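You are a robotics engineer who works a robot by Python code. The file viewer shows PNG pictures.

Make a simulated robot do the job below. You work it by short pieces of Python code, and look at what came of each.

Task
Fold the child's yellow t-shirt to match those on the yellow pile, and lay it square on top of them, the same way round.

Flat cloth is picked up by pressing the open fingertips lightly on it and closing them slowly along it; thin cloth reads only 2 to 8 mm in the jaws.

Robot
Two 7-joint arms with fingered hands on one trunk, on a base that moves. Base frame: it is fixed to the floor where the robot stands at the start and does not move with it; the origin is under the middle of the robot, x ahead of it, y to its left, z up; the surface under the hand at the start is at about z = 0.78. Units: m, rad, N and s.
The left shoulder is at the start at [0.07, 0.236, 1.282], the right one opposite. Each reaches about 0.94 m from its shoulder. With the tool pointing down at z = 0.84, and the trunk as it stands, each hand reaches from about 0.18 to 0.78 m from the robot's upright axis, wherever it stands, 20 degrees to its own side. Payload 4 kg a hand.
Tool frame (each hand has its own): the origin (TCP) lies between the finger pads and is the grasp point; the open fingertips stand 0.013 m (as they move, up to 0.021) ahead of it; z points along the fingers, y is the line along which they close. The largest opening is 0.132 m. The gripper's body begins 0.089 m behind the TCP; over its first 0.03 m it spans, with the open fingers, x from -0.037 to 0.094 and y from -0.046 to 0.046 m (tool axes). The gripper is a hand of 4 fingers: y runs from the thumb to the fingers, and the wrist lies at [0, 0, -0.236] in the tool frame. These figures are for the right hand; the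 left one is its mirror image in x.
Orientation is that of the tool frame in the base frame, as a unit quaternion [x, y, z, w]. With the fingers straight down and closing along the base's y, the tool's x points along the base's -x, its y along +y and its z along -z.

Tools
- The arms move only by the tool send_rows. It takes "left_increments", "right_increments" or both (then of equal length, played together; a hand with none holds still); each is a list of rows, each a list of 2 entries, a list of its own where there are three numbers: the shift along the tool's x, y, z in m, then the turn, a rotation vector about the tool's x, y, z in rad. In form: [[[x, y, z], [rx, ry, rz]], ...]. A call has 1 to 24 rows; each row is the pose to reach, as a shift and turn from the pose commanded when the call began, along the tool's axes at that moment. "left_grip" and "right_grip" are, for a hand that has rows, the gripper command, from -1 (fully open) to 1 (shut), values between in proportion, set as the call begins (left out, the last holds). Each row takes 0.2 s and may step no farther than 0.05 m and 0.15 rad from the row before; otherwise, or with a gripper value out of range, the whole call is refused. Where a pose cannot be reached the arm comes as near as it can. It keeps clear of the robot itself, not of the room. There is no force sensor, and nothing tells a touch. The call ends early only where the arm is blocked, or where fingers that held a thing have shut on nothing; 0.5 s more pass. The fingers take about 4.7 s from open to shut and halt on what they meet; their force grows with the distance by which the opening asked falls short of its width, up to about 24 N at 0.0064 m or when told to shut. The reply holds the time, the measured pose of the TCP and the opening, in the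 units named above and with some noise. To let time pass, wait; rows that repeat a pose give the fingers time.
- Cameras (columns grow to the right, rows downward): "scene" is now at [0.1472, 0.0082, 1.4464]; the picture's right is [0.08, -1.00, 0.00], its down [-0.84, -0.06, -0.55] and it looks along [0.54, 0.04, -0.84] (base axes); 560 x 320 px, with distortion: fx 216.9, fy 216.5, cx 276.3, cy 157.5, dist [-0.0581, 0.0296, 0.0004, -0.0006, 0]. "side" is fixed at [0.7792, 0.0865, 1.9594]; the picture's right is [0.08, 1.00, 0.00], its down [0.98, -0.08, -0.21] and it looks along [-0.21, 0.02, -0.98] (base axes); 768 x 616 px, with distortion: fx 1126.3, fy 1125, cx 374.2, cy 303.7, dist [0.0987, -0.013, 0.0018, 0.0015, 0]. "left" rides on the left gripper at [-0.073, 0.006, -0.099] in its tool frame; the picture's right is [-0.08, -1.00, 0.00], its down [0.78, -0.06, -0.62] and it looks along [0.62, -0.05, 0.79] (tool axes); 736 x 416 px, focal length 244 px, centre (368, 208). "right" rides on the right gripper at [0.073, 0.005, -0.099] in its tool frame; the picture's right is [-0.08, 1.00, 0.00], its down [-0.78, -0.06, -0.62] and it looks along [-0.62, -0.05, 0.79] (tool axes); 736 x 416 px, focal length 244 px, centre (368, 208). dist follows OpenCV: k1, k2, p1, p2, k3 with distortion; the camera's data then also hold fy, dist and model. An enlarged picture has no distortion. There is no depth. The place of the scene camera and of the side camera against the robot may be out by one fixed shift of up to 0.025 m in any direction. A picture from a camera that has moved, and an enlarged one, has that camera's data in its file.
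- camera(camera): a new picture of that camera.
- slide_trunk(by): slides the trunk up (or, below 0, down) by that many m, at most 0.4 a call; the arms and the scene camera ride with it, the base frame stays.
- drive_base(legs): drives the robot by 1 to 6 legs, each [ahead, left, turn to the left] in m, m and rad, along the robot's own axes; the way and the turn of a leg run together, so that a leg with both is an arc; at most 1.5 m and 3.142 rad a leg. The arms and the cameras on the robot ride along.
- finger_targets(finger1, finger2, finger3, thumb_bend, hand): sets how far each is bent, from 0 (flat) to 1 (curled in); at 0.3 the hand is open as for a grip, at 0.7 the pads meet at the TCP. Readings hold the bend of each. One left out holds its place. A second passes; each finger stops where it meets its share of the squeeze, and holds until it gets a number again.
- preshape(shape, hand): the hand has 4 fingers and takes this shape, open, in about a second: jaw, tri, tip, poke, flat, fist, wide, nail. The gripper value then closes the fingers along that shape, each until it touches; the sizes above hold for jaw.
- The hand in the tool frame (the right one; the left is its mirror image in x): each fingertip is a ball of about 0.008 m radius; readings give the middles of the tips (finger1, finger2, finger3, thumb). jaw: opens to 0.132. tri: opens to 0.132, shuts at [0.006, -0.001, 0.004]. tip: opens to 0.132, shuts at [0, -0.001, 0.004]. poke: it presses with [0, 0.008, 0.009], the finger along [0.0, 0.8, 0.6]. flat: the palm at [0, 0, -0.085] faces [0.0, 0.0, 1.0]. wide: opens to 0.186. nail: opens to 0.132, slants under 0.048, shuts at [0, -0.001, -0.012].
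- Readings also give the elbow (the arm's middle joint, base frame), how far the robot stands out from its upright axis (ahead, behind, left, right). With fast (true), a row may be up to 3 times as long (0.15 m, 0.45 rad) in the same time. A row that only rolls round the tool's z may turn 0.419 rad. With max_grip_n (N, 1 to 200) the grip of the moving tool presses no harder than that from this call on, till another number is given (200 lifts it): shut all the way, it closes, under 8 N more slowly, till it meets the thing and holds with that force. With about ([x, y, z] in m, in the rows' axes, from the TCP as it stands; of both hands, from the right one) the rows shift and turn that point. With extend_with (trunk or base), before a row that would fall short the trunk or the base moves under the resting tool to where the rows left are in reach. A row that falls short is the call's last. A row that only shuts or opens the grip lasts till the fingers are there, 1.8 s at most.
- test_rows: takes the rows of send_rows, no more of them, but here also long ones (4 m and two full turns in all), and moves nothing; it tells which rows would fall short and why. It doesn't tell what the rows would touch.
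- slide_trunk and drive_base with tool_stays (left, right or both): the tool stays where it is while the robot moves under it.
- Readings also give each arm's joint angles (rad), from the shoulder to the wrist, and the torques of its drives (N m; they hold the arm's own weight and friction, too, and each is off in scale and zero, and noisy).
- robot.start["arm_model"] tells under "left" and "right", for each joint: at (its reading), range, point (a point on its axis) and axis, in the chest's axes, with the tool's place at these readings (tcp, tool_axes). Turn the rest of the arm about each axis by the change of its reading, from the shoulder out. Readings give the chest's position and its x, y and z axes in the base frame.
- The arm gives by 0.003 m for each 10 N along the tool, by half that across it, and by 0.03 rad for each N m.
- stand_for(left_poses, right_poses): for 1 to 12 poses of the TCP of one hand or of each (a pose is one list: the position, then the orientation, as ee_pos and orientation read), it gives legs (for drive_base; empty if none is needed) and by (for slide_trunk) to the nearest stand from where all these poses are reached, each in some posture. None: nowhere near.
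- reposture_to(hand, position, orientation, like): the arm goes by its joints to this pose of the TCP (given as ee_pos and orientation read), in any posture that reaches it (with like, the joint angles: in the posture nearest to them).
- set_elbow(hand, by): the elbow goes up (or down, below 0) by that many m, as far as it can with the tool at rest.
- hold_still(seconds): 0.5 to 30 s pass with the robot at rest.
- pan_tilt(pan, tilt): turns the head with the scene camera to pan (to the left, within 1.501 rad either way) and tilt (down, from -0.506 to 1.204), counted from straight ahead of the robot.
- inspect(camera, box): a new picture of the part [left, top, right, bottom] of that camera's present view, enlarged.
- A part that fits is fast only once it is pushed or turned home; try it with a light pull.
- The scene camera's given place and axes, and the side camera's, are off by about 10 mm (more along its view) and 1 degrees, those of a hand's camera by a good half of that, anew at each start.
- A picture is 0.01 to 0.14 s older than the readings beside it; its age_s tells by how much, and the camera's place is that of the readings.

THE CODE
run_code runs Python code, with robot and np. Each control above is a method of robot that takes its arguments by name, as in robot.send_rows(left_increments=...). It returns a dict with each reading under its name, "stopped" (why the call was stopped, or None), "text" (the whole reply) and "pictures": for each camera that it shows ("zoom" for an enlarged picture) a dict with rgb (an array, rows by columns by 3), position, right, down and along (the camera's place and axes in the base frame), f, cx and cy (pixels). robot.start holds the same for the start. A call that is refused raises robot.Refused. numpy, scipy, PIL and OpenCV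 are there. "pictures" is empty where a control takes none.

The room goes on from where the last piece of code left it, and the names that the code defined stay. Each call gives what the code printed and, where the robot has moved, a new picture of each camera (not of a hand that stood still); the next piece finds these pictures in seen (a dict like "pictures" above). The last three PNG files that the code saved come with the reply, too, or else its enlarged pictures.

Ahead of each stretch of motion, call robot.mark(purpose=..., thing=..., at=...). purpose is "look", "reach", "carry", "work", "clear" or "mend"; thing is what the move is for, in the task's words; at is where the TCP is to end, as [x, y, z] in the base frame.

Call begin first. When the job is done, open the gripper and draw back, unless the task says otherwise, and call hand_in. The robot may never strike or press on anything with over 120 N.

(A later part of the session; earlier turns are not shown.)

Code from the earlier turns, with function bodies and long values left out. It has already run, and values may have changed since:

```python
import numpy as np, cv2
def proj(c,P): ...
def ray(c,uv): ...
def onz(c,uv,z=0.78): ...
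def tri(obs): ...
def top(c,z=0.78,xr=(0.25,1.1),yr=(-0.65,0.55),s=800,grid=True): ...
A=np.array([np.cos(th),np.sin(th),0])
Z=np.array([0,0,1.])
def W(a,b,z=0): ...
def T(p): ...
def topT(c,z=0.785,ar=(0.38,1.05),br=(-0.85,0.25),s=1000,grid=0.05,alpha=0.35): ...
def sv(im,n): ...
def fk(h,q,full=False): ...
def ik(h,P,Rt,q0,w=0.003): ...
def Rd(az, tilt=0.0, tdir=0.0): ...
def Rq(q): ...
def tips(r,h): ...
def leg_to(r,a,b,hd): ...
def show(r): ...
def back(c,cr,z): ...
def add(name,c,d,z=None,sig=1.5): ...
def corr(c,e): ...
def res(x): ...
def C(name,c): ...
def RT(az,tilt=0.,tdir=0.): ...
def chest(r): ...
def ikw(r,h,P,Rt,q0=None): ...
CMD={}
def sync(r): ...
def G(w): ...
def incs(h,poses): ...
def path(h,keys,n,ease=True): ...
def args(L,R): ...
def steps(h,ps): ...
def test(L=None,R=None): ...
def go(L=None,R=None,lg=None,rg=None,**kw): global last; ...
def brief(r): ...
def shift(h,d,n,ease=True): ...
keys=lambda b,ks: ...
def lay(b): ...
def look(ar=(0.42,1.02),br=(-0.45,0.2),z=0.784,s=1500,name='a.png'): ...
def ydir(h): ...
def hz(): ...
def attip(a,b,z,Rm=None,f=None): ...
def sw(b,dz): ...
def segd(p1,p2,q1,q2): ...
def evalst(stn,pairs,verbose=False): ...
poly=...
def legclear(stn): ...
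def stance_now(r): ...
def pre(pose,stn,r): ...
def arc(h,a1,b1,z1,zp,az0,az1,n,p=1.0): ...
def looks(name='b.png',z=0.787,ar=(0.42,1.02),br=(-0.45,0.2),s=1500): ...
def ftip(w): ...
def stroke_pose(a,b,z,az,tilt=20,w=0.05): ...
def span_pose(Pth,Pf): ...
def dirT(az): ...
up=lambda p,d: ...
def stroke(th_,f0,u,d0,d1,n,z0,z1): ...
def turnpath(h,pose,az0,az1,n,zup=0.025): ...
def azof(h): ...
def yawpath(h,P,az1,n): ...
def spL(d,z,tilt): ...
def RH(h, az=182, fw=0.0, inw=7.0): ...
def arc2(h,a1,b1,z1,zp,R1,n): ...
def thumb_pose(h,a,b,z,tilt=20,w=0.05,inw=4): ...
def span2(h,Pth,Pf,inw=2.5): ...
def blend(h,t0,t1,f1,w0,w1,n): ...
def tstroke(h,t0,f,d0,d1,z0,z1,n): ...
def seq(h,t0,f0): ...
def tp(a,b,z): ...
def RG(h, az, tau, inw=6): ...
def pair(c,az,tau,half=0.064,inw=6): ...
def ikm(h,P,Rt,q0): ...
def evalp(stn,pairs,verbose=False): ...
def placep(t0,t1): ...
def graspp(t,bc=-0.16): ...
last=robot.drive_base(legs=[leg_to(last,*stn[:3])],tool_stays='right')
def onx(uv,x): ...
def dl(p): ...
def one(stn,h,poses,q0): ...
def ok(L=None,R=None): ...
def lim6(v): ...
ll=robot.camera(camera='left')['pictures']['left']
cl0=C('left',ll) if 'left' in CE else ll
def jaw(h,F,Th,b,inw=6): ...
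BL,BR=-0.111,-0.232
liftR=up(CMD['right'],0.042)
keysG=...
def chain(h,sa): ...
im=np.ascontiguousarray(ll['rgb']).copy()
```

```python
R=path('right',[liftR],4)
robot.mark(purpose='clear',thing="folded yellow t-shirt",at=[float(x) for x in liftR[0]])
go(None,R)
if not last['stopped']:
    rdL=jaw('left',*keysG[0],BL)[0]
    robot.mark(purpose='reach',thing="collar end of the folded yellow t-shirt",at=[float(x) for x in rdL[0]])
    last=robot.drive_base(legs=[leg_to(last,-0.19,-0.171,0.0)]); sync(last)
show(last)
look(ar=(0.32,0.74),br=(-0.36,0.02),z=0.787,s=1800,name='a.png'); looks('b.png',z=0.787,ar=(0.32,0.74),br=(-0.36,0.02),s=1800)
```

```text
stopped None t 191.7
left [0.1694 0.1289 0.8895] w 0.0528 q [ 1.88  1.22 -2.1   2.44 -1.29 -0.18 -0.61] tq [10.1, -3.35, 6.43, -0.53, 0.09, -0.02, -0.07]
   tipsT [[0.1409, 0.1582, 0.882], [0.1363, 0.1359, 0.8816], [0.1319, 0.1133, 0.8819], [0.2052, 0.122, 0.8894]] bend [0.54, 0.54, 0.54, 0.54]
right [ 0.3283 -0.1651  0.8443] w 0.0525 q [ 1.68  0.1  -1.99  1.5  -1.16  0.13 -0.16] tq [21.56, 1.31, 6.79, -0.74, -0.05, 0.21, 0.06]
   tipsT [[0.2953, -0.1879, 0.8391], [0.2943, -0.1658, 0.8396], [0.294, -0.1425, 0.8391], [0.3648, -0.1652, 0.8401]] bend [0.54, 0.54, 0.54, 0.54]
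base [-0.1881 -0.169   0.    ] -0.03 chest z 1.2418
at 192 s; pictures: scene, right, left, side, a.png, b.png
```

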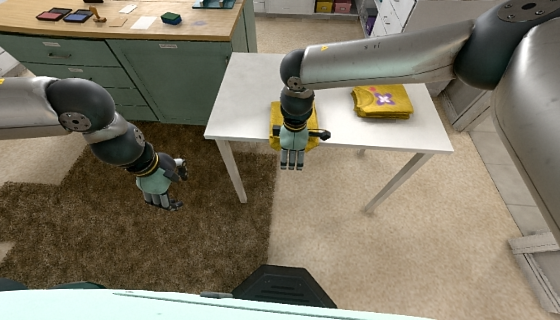

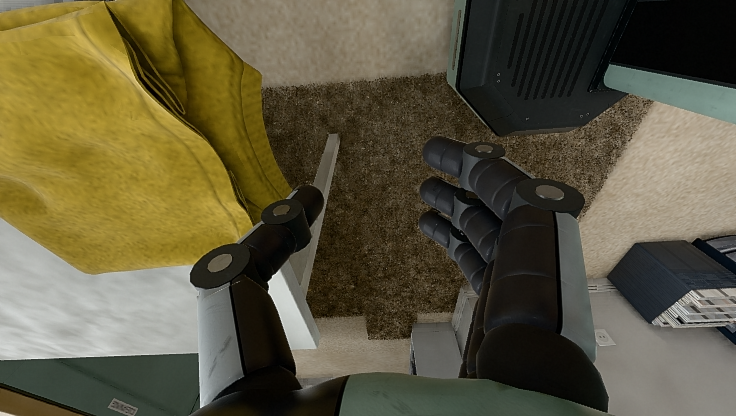

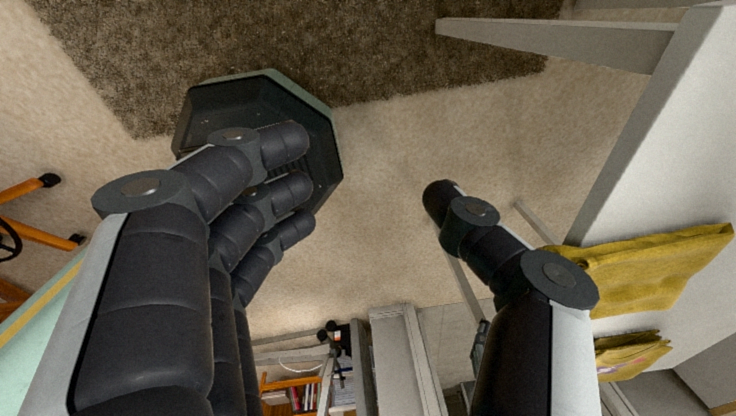

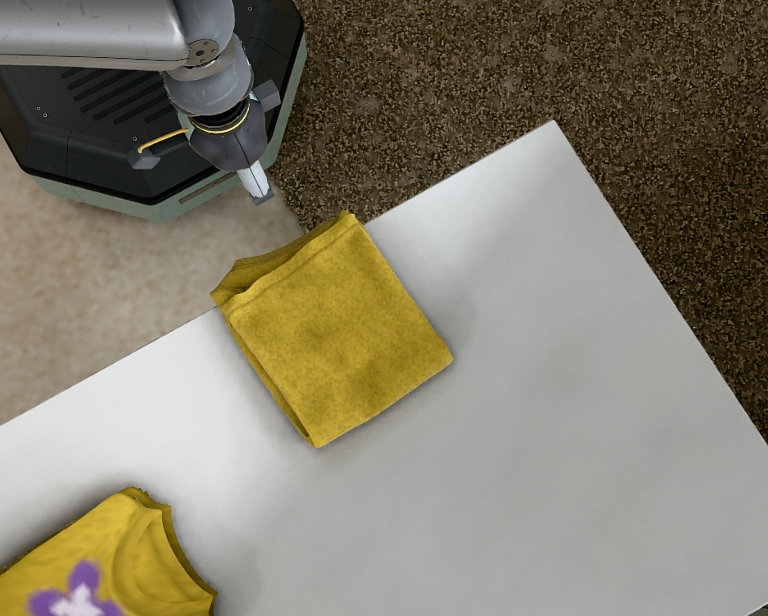

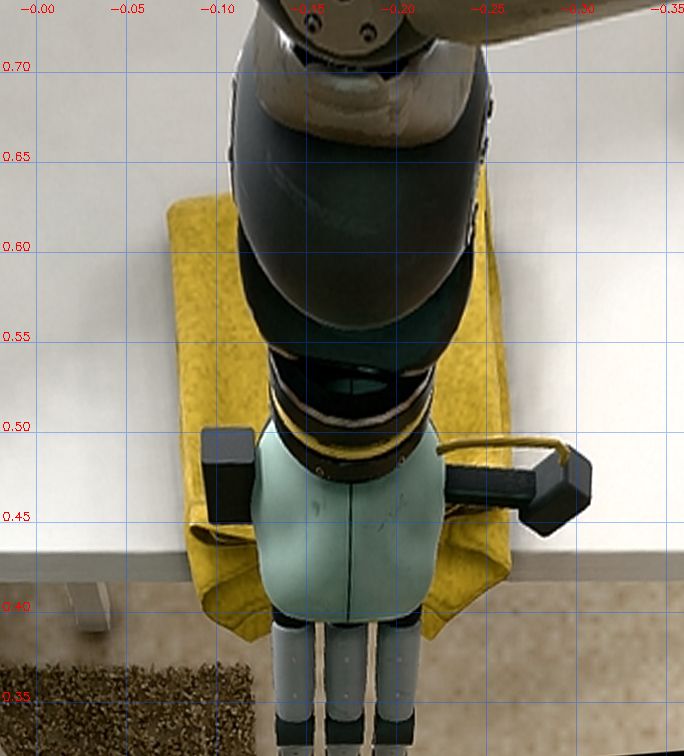

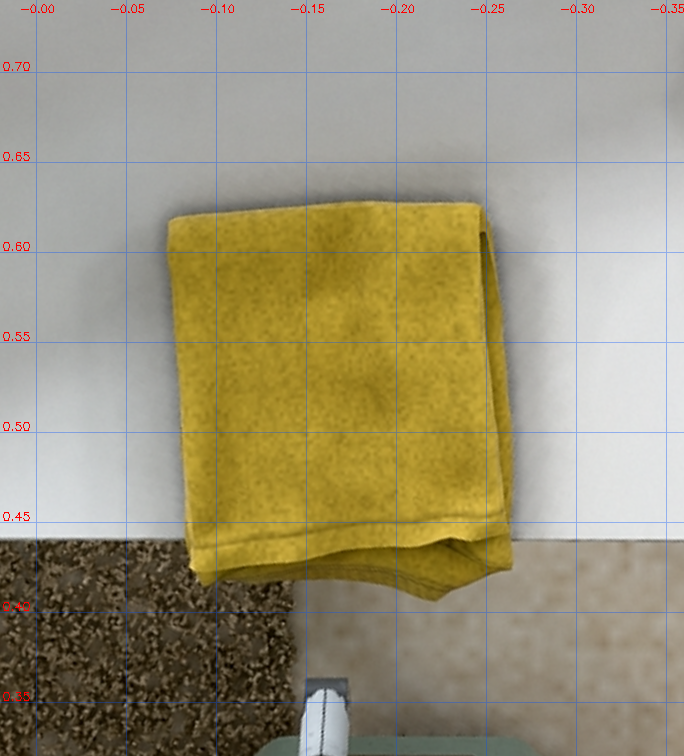

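```python
BL,BR=-0.111,-0.230
k0=((0.418,0.728),(0.474,0.826))
rdL,w0,t0=jaw('left',*k0,BL); rdR=jaw('right',*k0,BR)[0]; print(w0,t0,T(rdL[0]))
ppL=(rdL[0]-0.04*A,RG('left',180,58)); ppR=(rdR[0]-0.04*A,RG('right',180,58))
L=path('left',[(W(0.30,-0.02,0.825),RG('left',176,25)),(W(0.375,-0.095,0.785),RG('left',180,50)),ppL],17)
R=path('right',[(W(0.352,-0.205,0.815),RG('right',180,25)),(W(0.378,-0.228,0.785),RG('right',180,49)),ppR],17)
r=test(L,R)
if 'every row is in reach' in r['text']:
    robot.mark(purpose='reach',thing="collar end of the folded yellow t-shirt",at=[float(x) for x in rdL[0]])
    go(L,R,lg=G(w0),rg=G(w0)); show(last)
```

```text
0.09487160847617966 60.25511870305777 [ 0.44176701 -0.11052962  0.77861262]
left max step (np.float64(0.0272), 0.091)
right max step (np.float64(0.0091), 0.081)
every row is in reach
left fingertips at the last pose, as now bent (base frame): [[0.391, 0.081, 0.745], [0.399, 0.06, 0.748], [0.407, 0.038, 0.749], [0.431, 0.075, 0.808]]
right fingertips at the last pose, as now bent (base frame): [[0.46, -0.068, 0.746], [0.449, -0.048, 0.747], [0.437, -0.028, 0.749], [0.482, -0.034, 0.807]]
stopped None t 196.0
left [ 0.4022 -0.1109  0.7788] w 0.0934 q [ 1.47  0.28 -2.47  1.81 -0.01 -1.21 -0.7 ] tq [18.31, 0.74, 5.84, 0.63, 0.89, -0.62, 0.03]
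   tipsT [[0.3807, -0.0885, 0.7281], [0.3772, -0.1112, 0.7297], [0.3752, -0.1345, 0.7301], [0.435, -0.1116, 0.8257]] bend [0.42, 0.41, 0.41, 0.42]
right [ 0.4015 -0.2316  0.7786] w 0.0934 q [ 1.53  0.2  -2.52  1.8  -0.18 -1.21 -0.46] tq [19.94, 0.49, 5.16, 1.61, 0.47, -1.05, 0.03]
   tipsT [[0.3778, -0.2536, 0.7286], [0.3758, -0.2309, 0.7294], [0.3751, -0.2076, 0.7304], [0.4346, -0.2317, 0.8233]] bend [0.41, 0.42, 0.41, 0.42]
base [-0.188 -0.169  0.   ] -0.03 chest z 1.2417
at 196 s; pictures: scene, right, left, side
```

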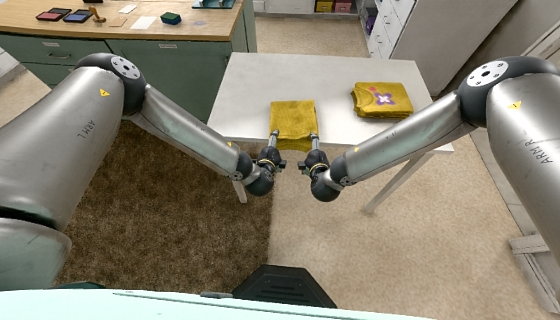

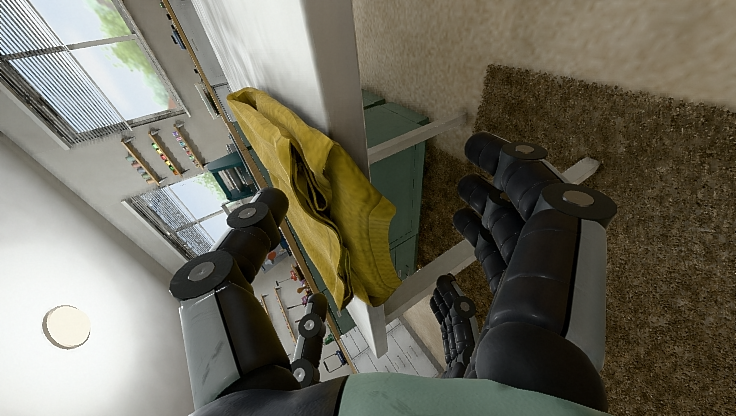

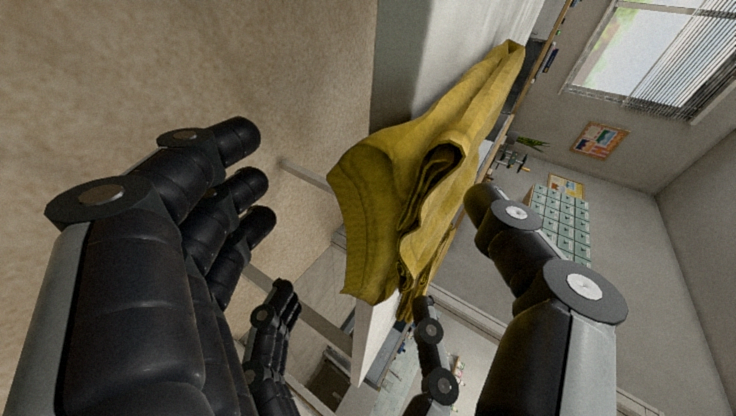

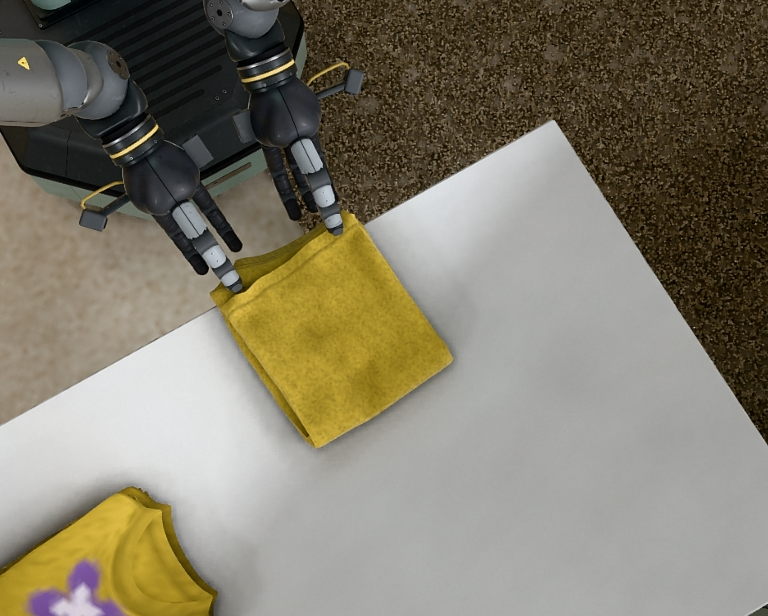

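```python
cL=C('left',seen['left']); cR=C('right',seen['right']); cS=C('side',seen['side'])
for nm,u1,u2 in [('tipL',(327,179),(378,305)),('tipR',(341,292),(395,208))]:
    p,e=tri([(cL,u1),(cR,u2)]); print(nm,T(p).round(4),e)
def draw(c,name,sc_=1.6):
    im=cv2.resize(np.ascontiguousarray(c['rgb']),None,fx=sc_,fy=sc_,interpolation=cv2.INTER_CUBIC)
    bs=np.linspace(-0.75,0.16,200)
    for z_,col in [(0.7795,(255,0,0)),(0.7595,(0,0,255))]:
        uv=proj(c,np.array([W(0.4395,b_,z_) for b_ in bs]))
        for u in uv:
            if 0<=u[0]<c['rgb'].shape[1] and 0<=u[1]<c['rgb'].shape[0]: cv2.circle(im,(int((u[0]+.5)*sc_),int((u[1]+.5)*sc_)),1,col,-1)
    for h in ['left','right']:
        for u in proj(c,tips(last,h)):
            if 0<=u[0]<c['rgb'].shape[1]: cv2.circle(im,(int((u[0]+.5)*sc_),int((u[1]+.5)*sc_)),3,(0,255,0),-1)
    sv(im,name)
draw(cL,'a.png'); draw(cR,'b.png')
zs=C('side',robot.inspect(camera='side',box=[170,170,400,354])['pictures']['zoom']); draw(zs,'c.png',1.2)
```

```text
tipL [ 0.3974 -0.1012  0.7736] [0.0128, 0.0128]
tipR [ 0.3999 -0.2169  0.7661] [0.0013, 0.0013]
at 196 s; pictures: a.png, b.png, c.png
```

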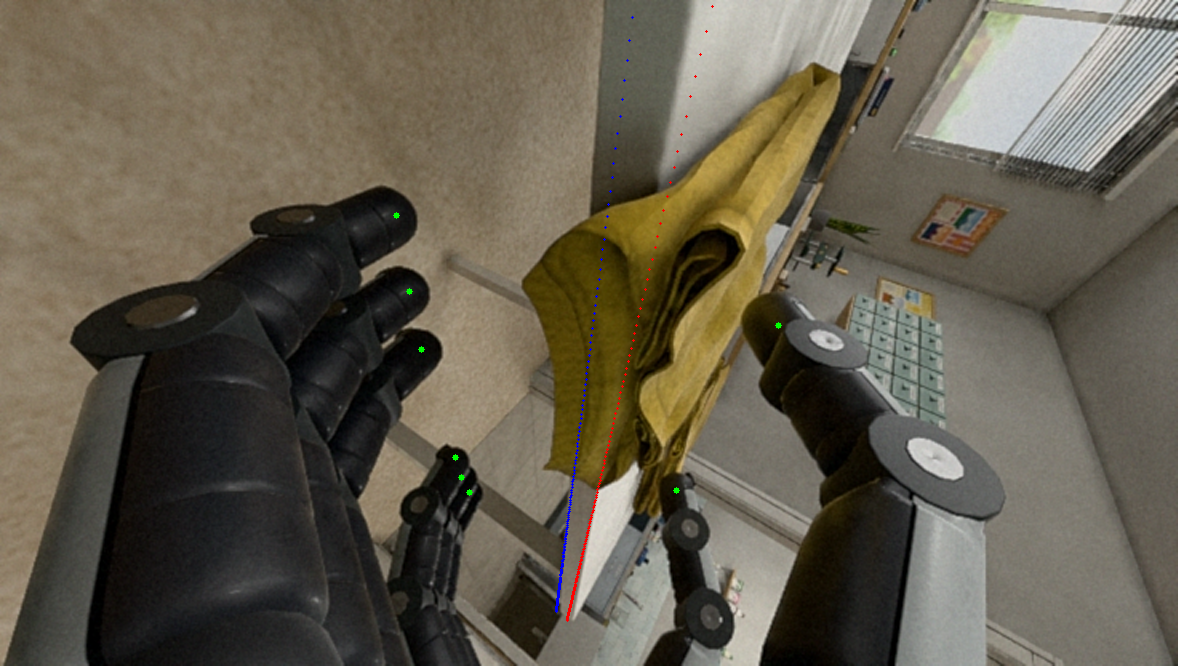

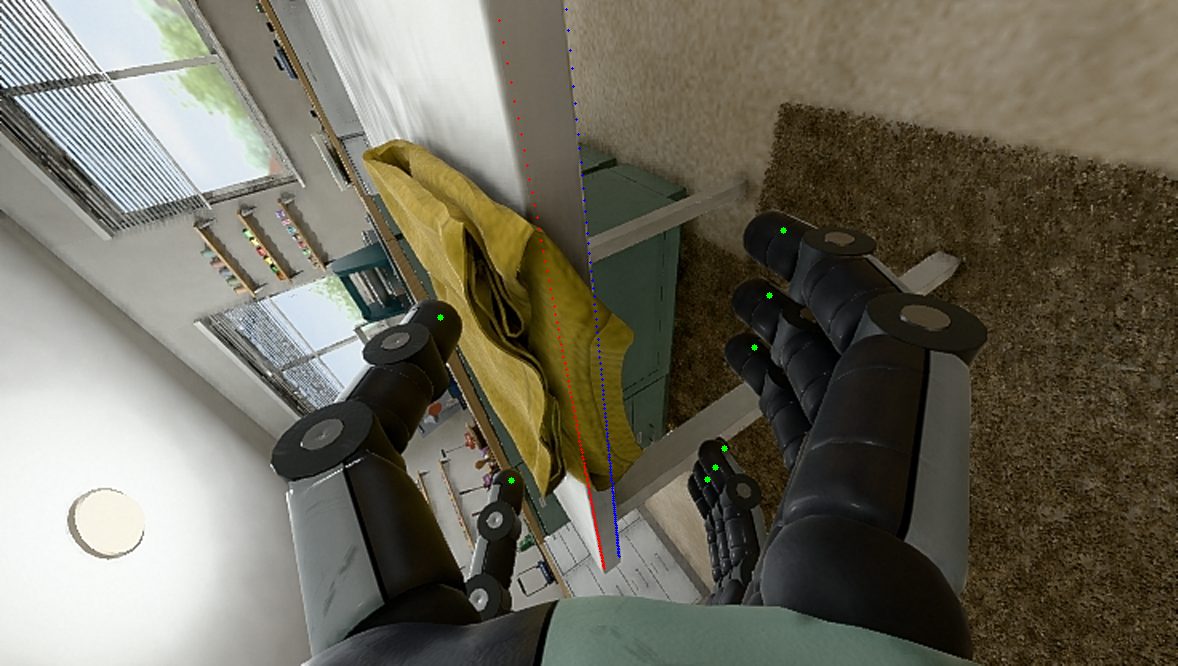

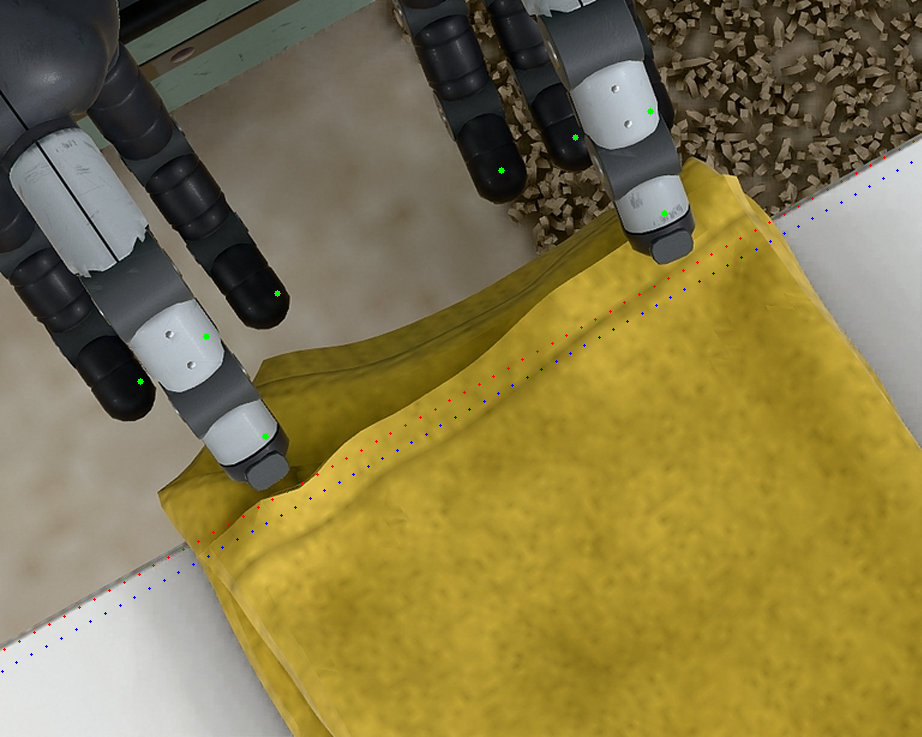

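```python
L=path('left',[rdL],4); R=path('right',[(rdR[0]+0.002*A+0.001*Z,rdR[1])],4)
k1L,w1L,t_=jaw('left',(0.422,0.750),(0.4635,0.8025),BL); k1R,w1R,t2=jaw('right',(0.4225,0.754),(0.4675,0.804),BR); print(w1L,w1R,t_,t2)
robot.mark(purpose='reach',thing="collar end of the folded yellow t-shirt",at=[float(x) for x in k1L[0]])
if ok(L+[k1L],R+[k1R])=='OK':
    go(L,R)
    if not last['stopped']:
        L=path('left',[k1L],8,False); R=path('right',[k1R],8,False)
        go(L,R,lg=G(w1L),rg=G(w1R)); show(last)
```

```text
0.048921595916415525 0.04926812023536861 51.67446904711754 48.01278750418334
stopped None t 200.7
left [ 0.4385 -0.1105  0.7794] w 0.0353 q [ 1.4   0.4  -2.22  1.72 -0.22 -1.02 -0.77] tq [18.81, 0.3, 7.09, -0.1, 0.91, -0.65, -0.02]
   tipsT [[0.4295, -0.0877, 0.7563], [0.4279, -0.1103, 0.7578], [0.4262, -0.1341, 0.7598], [0.4584, -0.1107, 0.8002]] bend [0.6, 0.61, 0.6, 0.58]
right [ 0.4409 -0.2308  0.7819] w 0.035 q [ 1.44  0.38 -2.18  1.7  -0.39 -0.94 -0.64] tq [21.62, 0.76, 7.38, 1.34, 1.03, -1.03, 0.09]
   tipsT [[0.4302, -0.2532, 0.7586], [0.4292, -0.2305, 0.7618], [0.4265, -0.2077, 0.7624], [0.4619, -0.2303, 0.8003]] bend [0.6, 0.61, 0.61, 0.58]
base [-0.188 -0.169  0.   ] -0.03 chest z 1.2421
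at 201 s; pictures: scene, right, left, side
```

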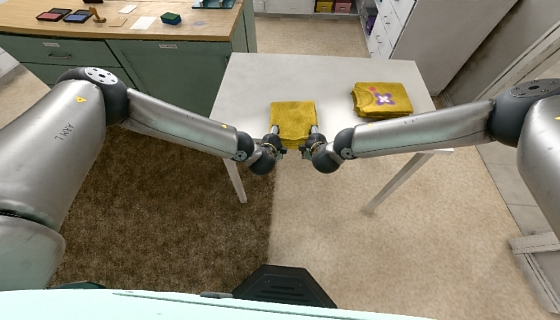

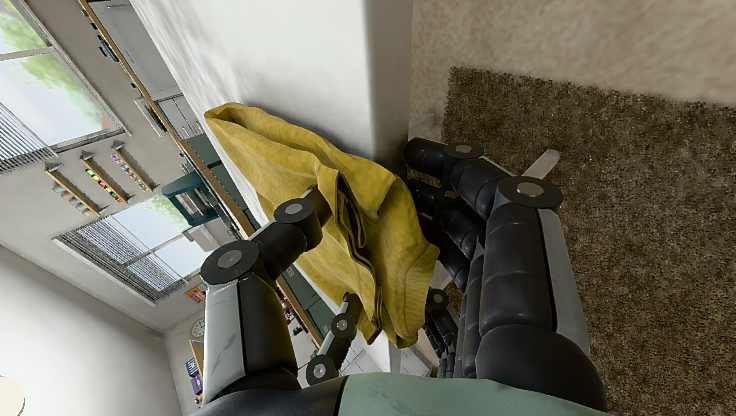

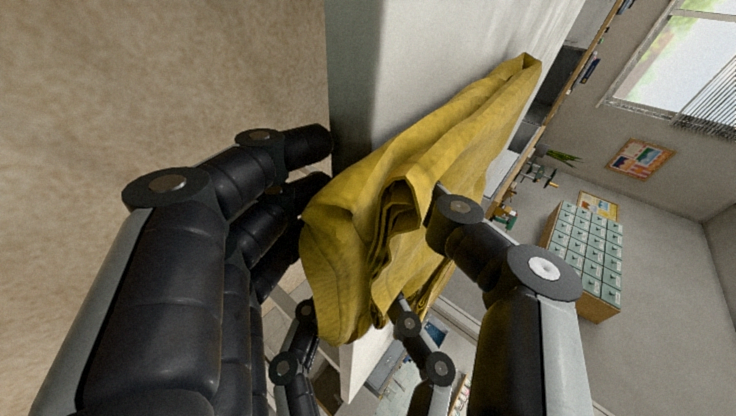

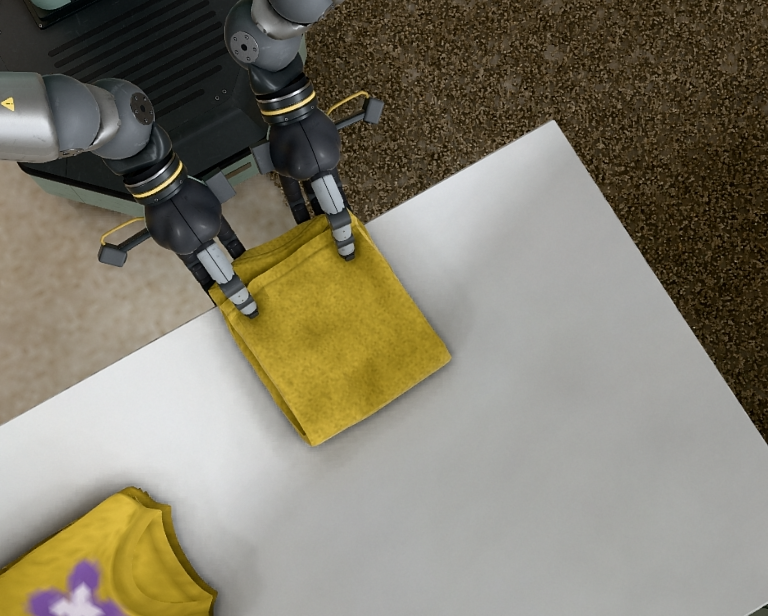

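```python
print(last['text'][:1500])
a1=robot.inspect(camera='left',box=[230,100,530,360])['pictures']['zoom']; sv(a1['rgb'],'a.png')
a2=robot.inspect(camera='right',box=[230,100,530,360])['pictures']['zoom']; sv(a2['rgb'],'b.png')
zs=C('side',robot.inspect(camera='side',box=[170,170,400,354])['pictures']['zoom']); sv(zs['rgb'],'c.png')
```

```text
clock: 200.7
left_ee_pos: [0.4448, 0.0813, 0.7794]
left_orientation: [0.744, -0.505, 0.276, -0.341]
left_grip_width: 0.0353
left_shape: jaw
left_bend: [0.6, 0.61, 0.6, 0.58]
left_fingertips: [[-0.0234, 0.0237, 0.0048], [-0.0007, 0.0235, 0.005], [0.0232, 0.023, 0.005], [0.0, -0.0287, 0.0028]]
left_joint angles: [1.401, 0.398, -2.222, 1.716, -0.215, -1.016, -0.768]
left_joint torques: [18.81, 0.3, 7.09, -0.1, 0.91, -0.65, -0.02]
left_elbow: [0.113, 0.244, 1.1679]
right_ee_pos: [0.4969, -0.0272, 0.7819]
right_orientation: [0.779, -0.476, 0.181, -0.366]
right_grip_width: 0.035
right_shape: jaw
right_bend: [0.6, 0.61, 0.61, 0.58]
right_fingertips: [[0.023, 0.0245, 0.0054], [0.0001, 0.0228, 0.0048], [-0.0228, 0.0241, 0.0047], [-0.0001, -0.0278, 0.0033]]
right_joint angles: [1.435, 0.38, -2.185, 1.702, -0.391, -0.939, -0.639]
right_joint torques: [21.62, 0.76, 7.38, 1.34, 1.03, -1.03, 0.09]
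right_elbow: [0.4009, -0.38, 1.1789]
left joints allow a turn about the tool's z of: [2.793, -5.411]
right joints allow a turn about the tool's z of: [5.411, -2.793]
trunk travel left (down, up): [-0.721, 0.219]
robot x, y, heading: [-0.101, -0.2317, 0.427]
stands out: [0.66, 0.29, 0.42, 0.42]
chest position: [-0.0968, -0.2323, 1.2421]
chest axes: [[0.9108, 0.4129, -0.0036], [-0.4129, 0.9108, 0.0], [0.0033, 0.0014, 1.0]]
head pan, tilt: [0.075, 0.99]
at 201 s; pictures: a.png, b.png, c.png
```

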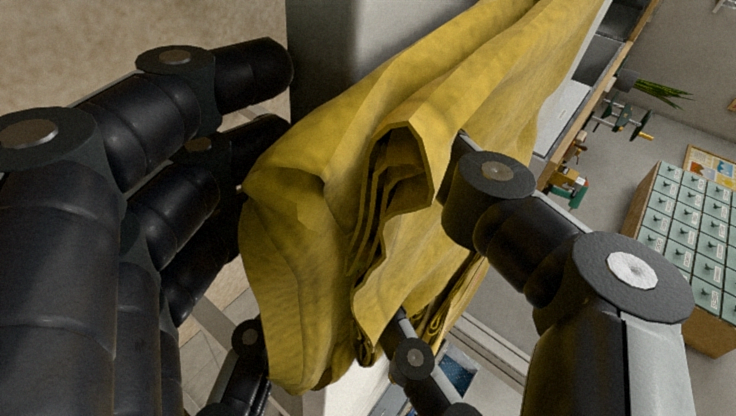

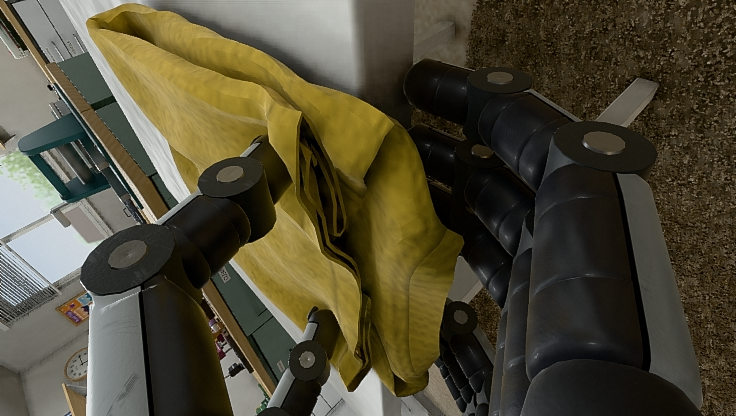

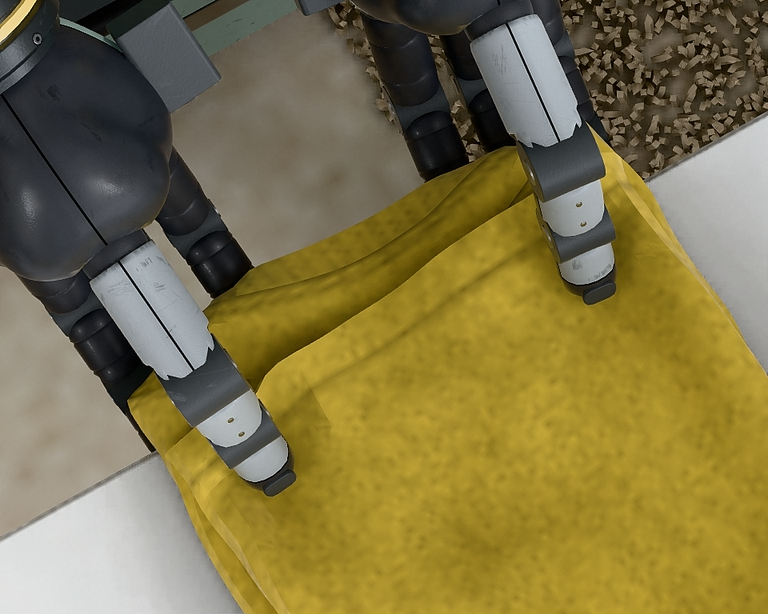

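```python
a1=robot.inspect(camera='scene',box=[262,122,326,158])['pictures']['zoom']; sv(cv2.resize(a1['rgb'],None,fx=1.6,fy=1.6,interpolation=cv2.INTER_CUBIC),'a.png')
a2=robot.inspect(camera='right',box=[350,280,480,370])['pictures']['zoom']; g=(255*(a2['rgb']/255.)**0.6).astype(np.uint8); sv(g,'b.png')
a3=robot.inspect(camera='left',box=[250,160,400,280])['pictures']['zoom']; g=(255*(a3['rgb']/255.)**0.6).astype(np.uint8); sv(g,'c.png')
```

```text
at 201 s; pictures: a.png, b.png, c.png
```

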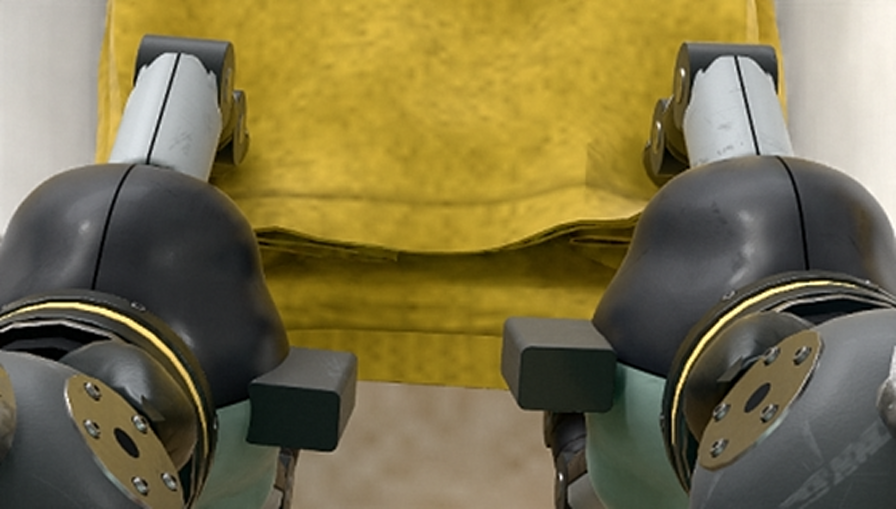

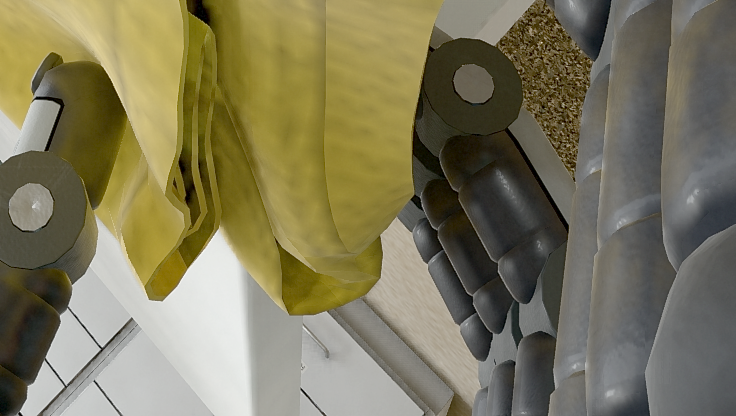

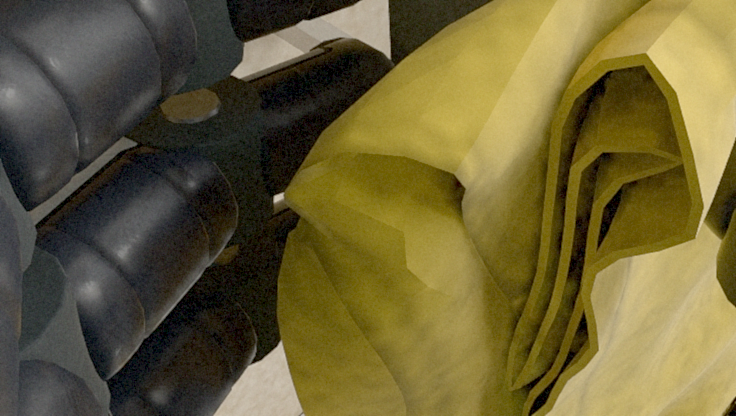

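```python
def thumbpose(h,a_,b_,z_,tau,tt):
    Rm=RG(h,180,tau); return (W(a_,b_,z_)-Rm@tt,Rm)
tt={h:np.array(last[h+'_fingertips'][3]) for h in ['left','right']}
cur={h:T(CMD[h][0]+CMD[h][1]@tt[h]) for h in tt}; print(cur)
t0={'left':51.7,'right':48.0}
rows={}
for h in tt:
    rows[h]=[]
    for i in range(1,10):
        u=i/9; ur=min(1,u*1.35); ur=ur*ur*(3-2*ur); ud=u*u*(3-2*u)
        rows[h].append(thumbpose(h,cur[h][0]+(0.438-cur[h][0])*ud,cur[h][1],cur[h][2]+0.0008*min(1,2*u),t0[h]+(35-t0[h])*ur,tt[h]))
    print(h,[T(p[0]+p[1]@np.array(last[h+'_fingertips'][0]))[[0,2]].round(3).tolist() for p in rows[h]])
r=test(rows['left'],rows['right'])
if 'every row is in reach' in r['text']:
    robot.mark(purpose='reach',thing="collar end of the folded yellow t-shirt",at=[float(x) for x in rows['left'][-1][0]])
    go(rows['left'],rows['right']); show(last)
    a1=robot.inspect(camera='left',box=[230,100,530,360])['pictures']['zoom']; sv((255*(a1['rgb']/255.)**0.7).astype(np.uint8),'a.png')
    a2=robot.inspect(camera='right',box=[230,100,530,360])['pictures']['zoom']; sv((255*(a2['rgb']/255.)**0.7).astype(np.uint8),'b.png')
    zs=C('side',robot.inspect(camera='side',box=[170,150,400,334])['pictures']['zoom']); sv(zs['rgb'],'c.png')
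```

```text
{'left': array([ 0.45878726, -0.1108223 ,  0.79926445]), 'right': array([ 0.46223411, -0.23002598,  0.79994862])}
left [[0.428, 0.756], [0.424, 0.758], [0.419, 0.76], [0.413, 0.762], [0.408, 0.765], [0.403, 0.766], [0.4, 0.766], [0.398, 0.766], [0.398, 0.766]]
right [[0.429, 0.759], [0.426, 0.76], [0.42, 0.762], [0.415, 0.764], [0.409, 0.766], [0.404, 0.767], [0.401, 0.767], [0.399, 0.767], [0.398, 0.767]]
left max step (np.float64(0.0047), 0.065)
right max step (np.float64(0.0048), 0.051)
every row is in reach
left fingertips at the last pose, as now bent (base frame): [[0.398, 0.085, 0.766], [0.407, 0.064, 0.769], [0.415, 0.042, 0.77], [0.444, 0.081, 0.8]]
right fingertips at the last pose, as now bent (base frame): [[0.467, -0.066, 0.767], [0.458, -0.044, 0.77], [0.446, -0.025, 0.772], [0.494, -0.028, 0.801]]
stopped None t 203.6
left [ 0.4131 -0.1106  0.7861] w 0.0357 q [ 1.37  0.46 -1.92  1.73 -0.77 -0.77 -0.56] tq [19.43, 0.19, 8.45, 1.09, 0.67, -0.45, 0.0]
   tipsT [[0.3979, -0.0877, 0.7666], [0.3968, -0.1103, 0.7684], [0.3958, -0.1341, 0.7707], [0.4384, -0.1105, 0.8007]] bend [0.61, 0.61, 0.6, 0.58]
right [ 0.4143 -0.2308  0.7876] w 0.0336 q [ 1.44  0.42 -2.01  1.73 -0.74 -0.73 -0.49] tq [20.96, 0.69, 6.89, 2.19, 0.54, -0.44, 0.09]
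   tipsT [[0.3996, -0.253, 0.7674], [0.3984, -0.2304, 0.7706], [0.3959, -0.2076, 0.7719], [0.4389, -0.2304, 0.8009]] bend [0.6, 0.61, 0.61, 0.58]
base [-0.188 -0.169  0.   ] -0.03 chest z 1.2421
at 204 s; pictures: scene, right, left, side, a.png, b.png, c.png
```

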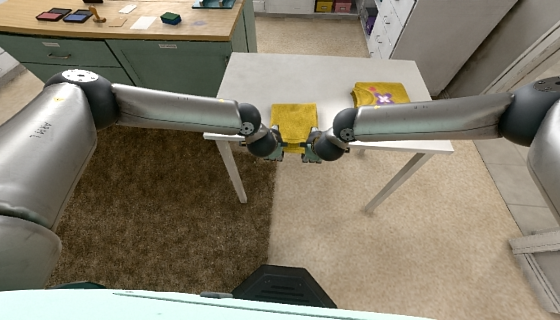

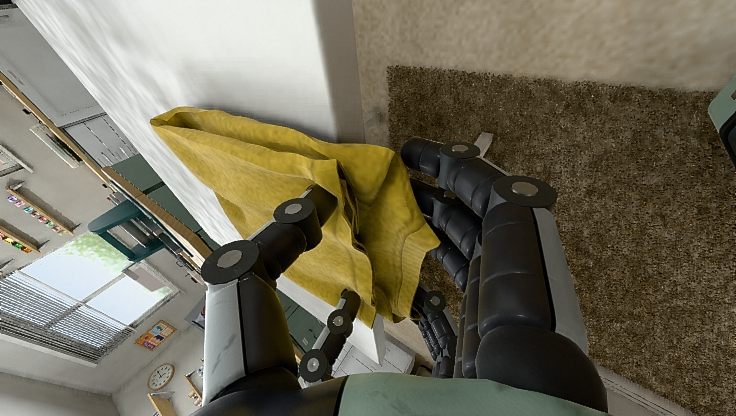

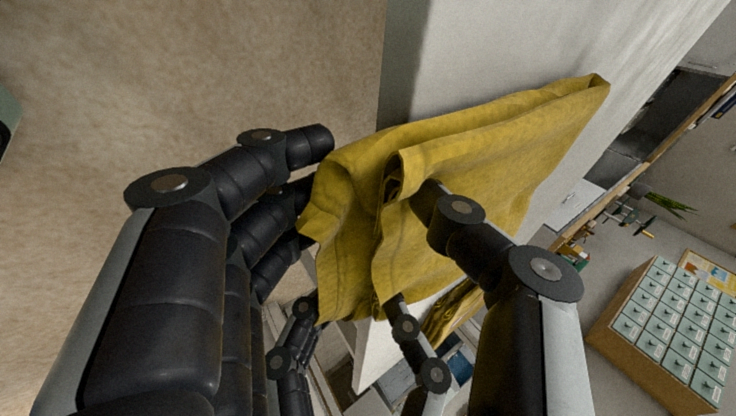

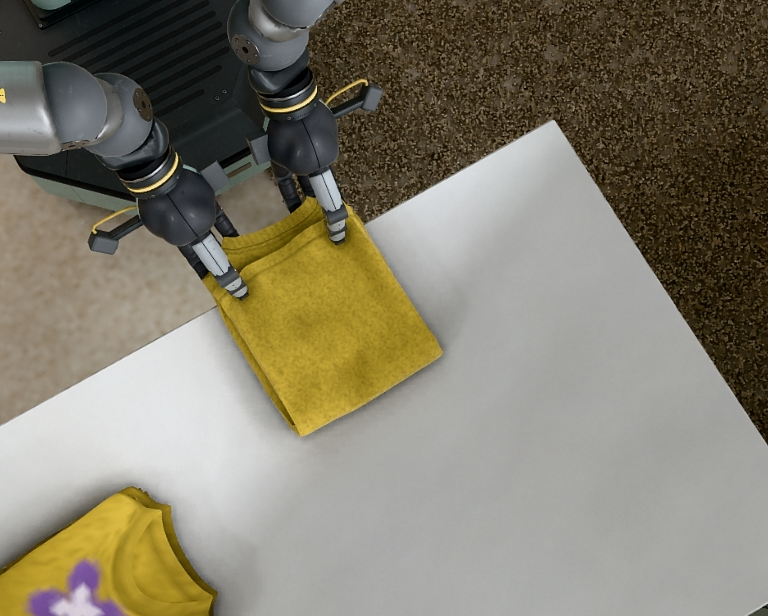

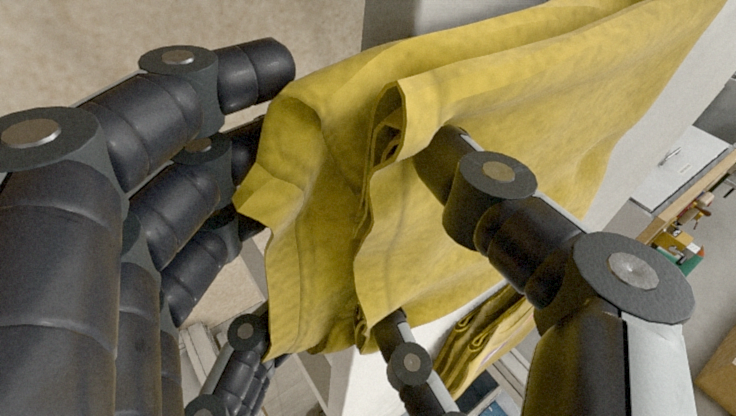

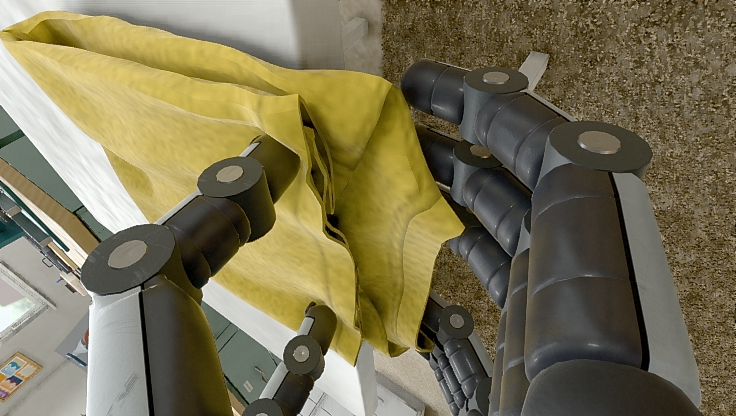

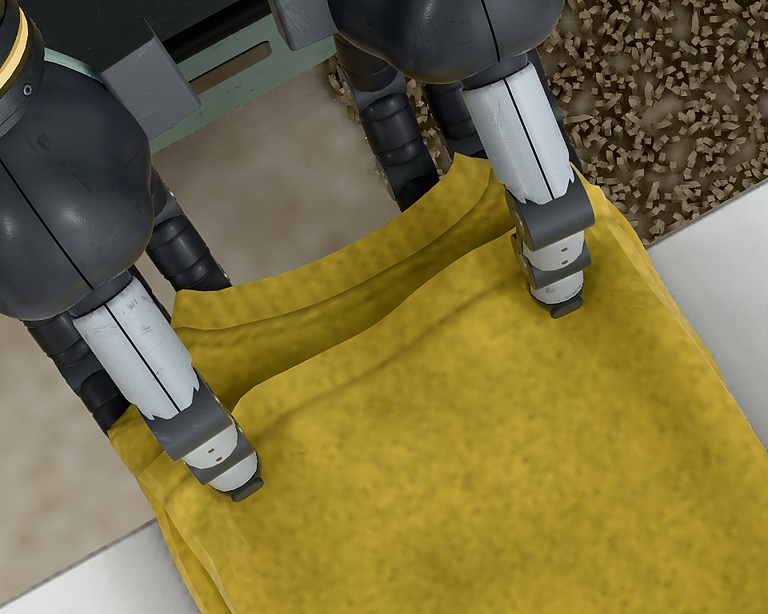

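```python
tt={h:np.array(last[h+'_fingertips'][3]) for h in ['left','right']}
cur={h:T(CMD[h][0]+CMD[h][1]@tt[h]) for h in tt}; print(cur)
tt1=np.array([0,-0.0145,0.004]); rows={}
for h in tt:
    rows[h]=[]
    for i in range(1,9):
        u=min(1,i/5); ur=min(1,i/6)
        rows[h].append(thumbpose(h,cur[h][0]-0.001*u,cur[h][1],cur[h][2]+0.001*u,35+(50-35)*ur,tt[h]+(tt1-tt[h])*u))
    print(h,T(rows[h][-1][0]).round(4),T(rows[h][-1][0]+rows[h][-1][1]@np.array([0.023*(1 if h=='right' else -1),0.008,0.005])).round(4))
r=test(rows['left'],rows['right'])
if 'every row is in reach' in r['text']:
    robot.mark(purpose='reach',thing="collar end of the folded yellow t-shirt",at=[float(x) for x in rows['left'][-1][0]])
    go(rows['left'],rows['right'],lg=1.0,rg=1.0,max_grip_n=14); show(last)
    a1=robot.inspect(camera='left',box=[230,100,530,360])['pictures']['zoom']; sv((255*(a1['rgb']/255.)**0.7).astype(np.uint8),'a.png')
    a2=robot.inspect(camera='right',box=[230,100,530,360])['pictures']['zoom']; sv((255*(a2['rgb']/255.)**0.7).astype(np.uint8),'b.png')
    zs=C('side',robot.inspect(camera='side',box=[170,150,400,334])['pictures']['zoom']); sv(zs['rgb'],'c.png')
```

```text
{'left': array([ 0.43823756, -0.11040359,  0.80042256]), 'right': array([ 0.438     , -0.23002598,  0.80074862])}
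left [ 0.4249 -0.11    0.7929] [ 0.4254 -0.0876  0.782 ]
right [ 0.4246 -0.2304  0.7932] [ 0.4251 -0.2528  0.7823]
left max step (np.float64(0.0028), 0.044)
right max step (np.float64(0.0026), 0.044)
every row is in reach
left fingertips at the last pose, as now bent (base frame): [[0.414, 0.092, 0.77], [0.423, 0.071, 0.772], [0.43, 0.049, 0.773], [0.451, 0.084, 0.814]]
right fingertips at the last pose, as now bent (base frame): [[0.483, -0.058, 0.77], [0.473, -0.037, 0.772], [0.46, -0.018, 0.773], [0.501, -0.025, 0.813]]
stopped None t 205.7
left [ 0.4243 -0.1102  0.7934] w 0.0088 q [ 1.4   0.45 -2.14  1.79 -0.32 -1.03 -0.75] tq [18.46, 0.55, 7.11, 0.83, 0.71, -0.48, 0.04]
   tipsT [[0.4247, -0.0876, 0.7845], [0.4209, -0.1104, 0.7814], [0.421, -0.1328, 0.7885], [0.4317, -0.1105, 0.7994]] bend [0.71, 0.68, 0.71, 0.68]
right [ 0.4243 -0.2305  0.7933] w 0.0105 q [ 1.44  0.4  -2.2   1.78 -0.36 -1.02 -0.65] tq [20.2, 0.58, 6.42, 1.63, 0.76, -0.62, 0.14]
   tipsT [[0.4246, -0.2529, 0.7849], [0.4201, -0.2293, 0.7824], [0.4215, -0.2074, 0.7886], [0.4302, -0.2309, 0.8009]] bend [0.71, 0.69, 0.72, 0.67]
base [-0.188 -0.169  0.   ] -0.03 chest z 1.2421
at 206 s; pictures: scene, right, left, side, a.png, b.png, c.png
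```

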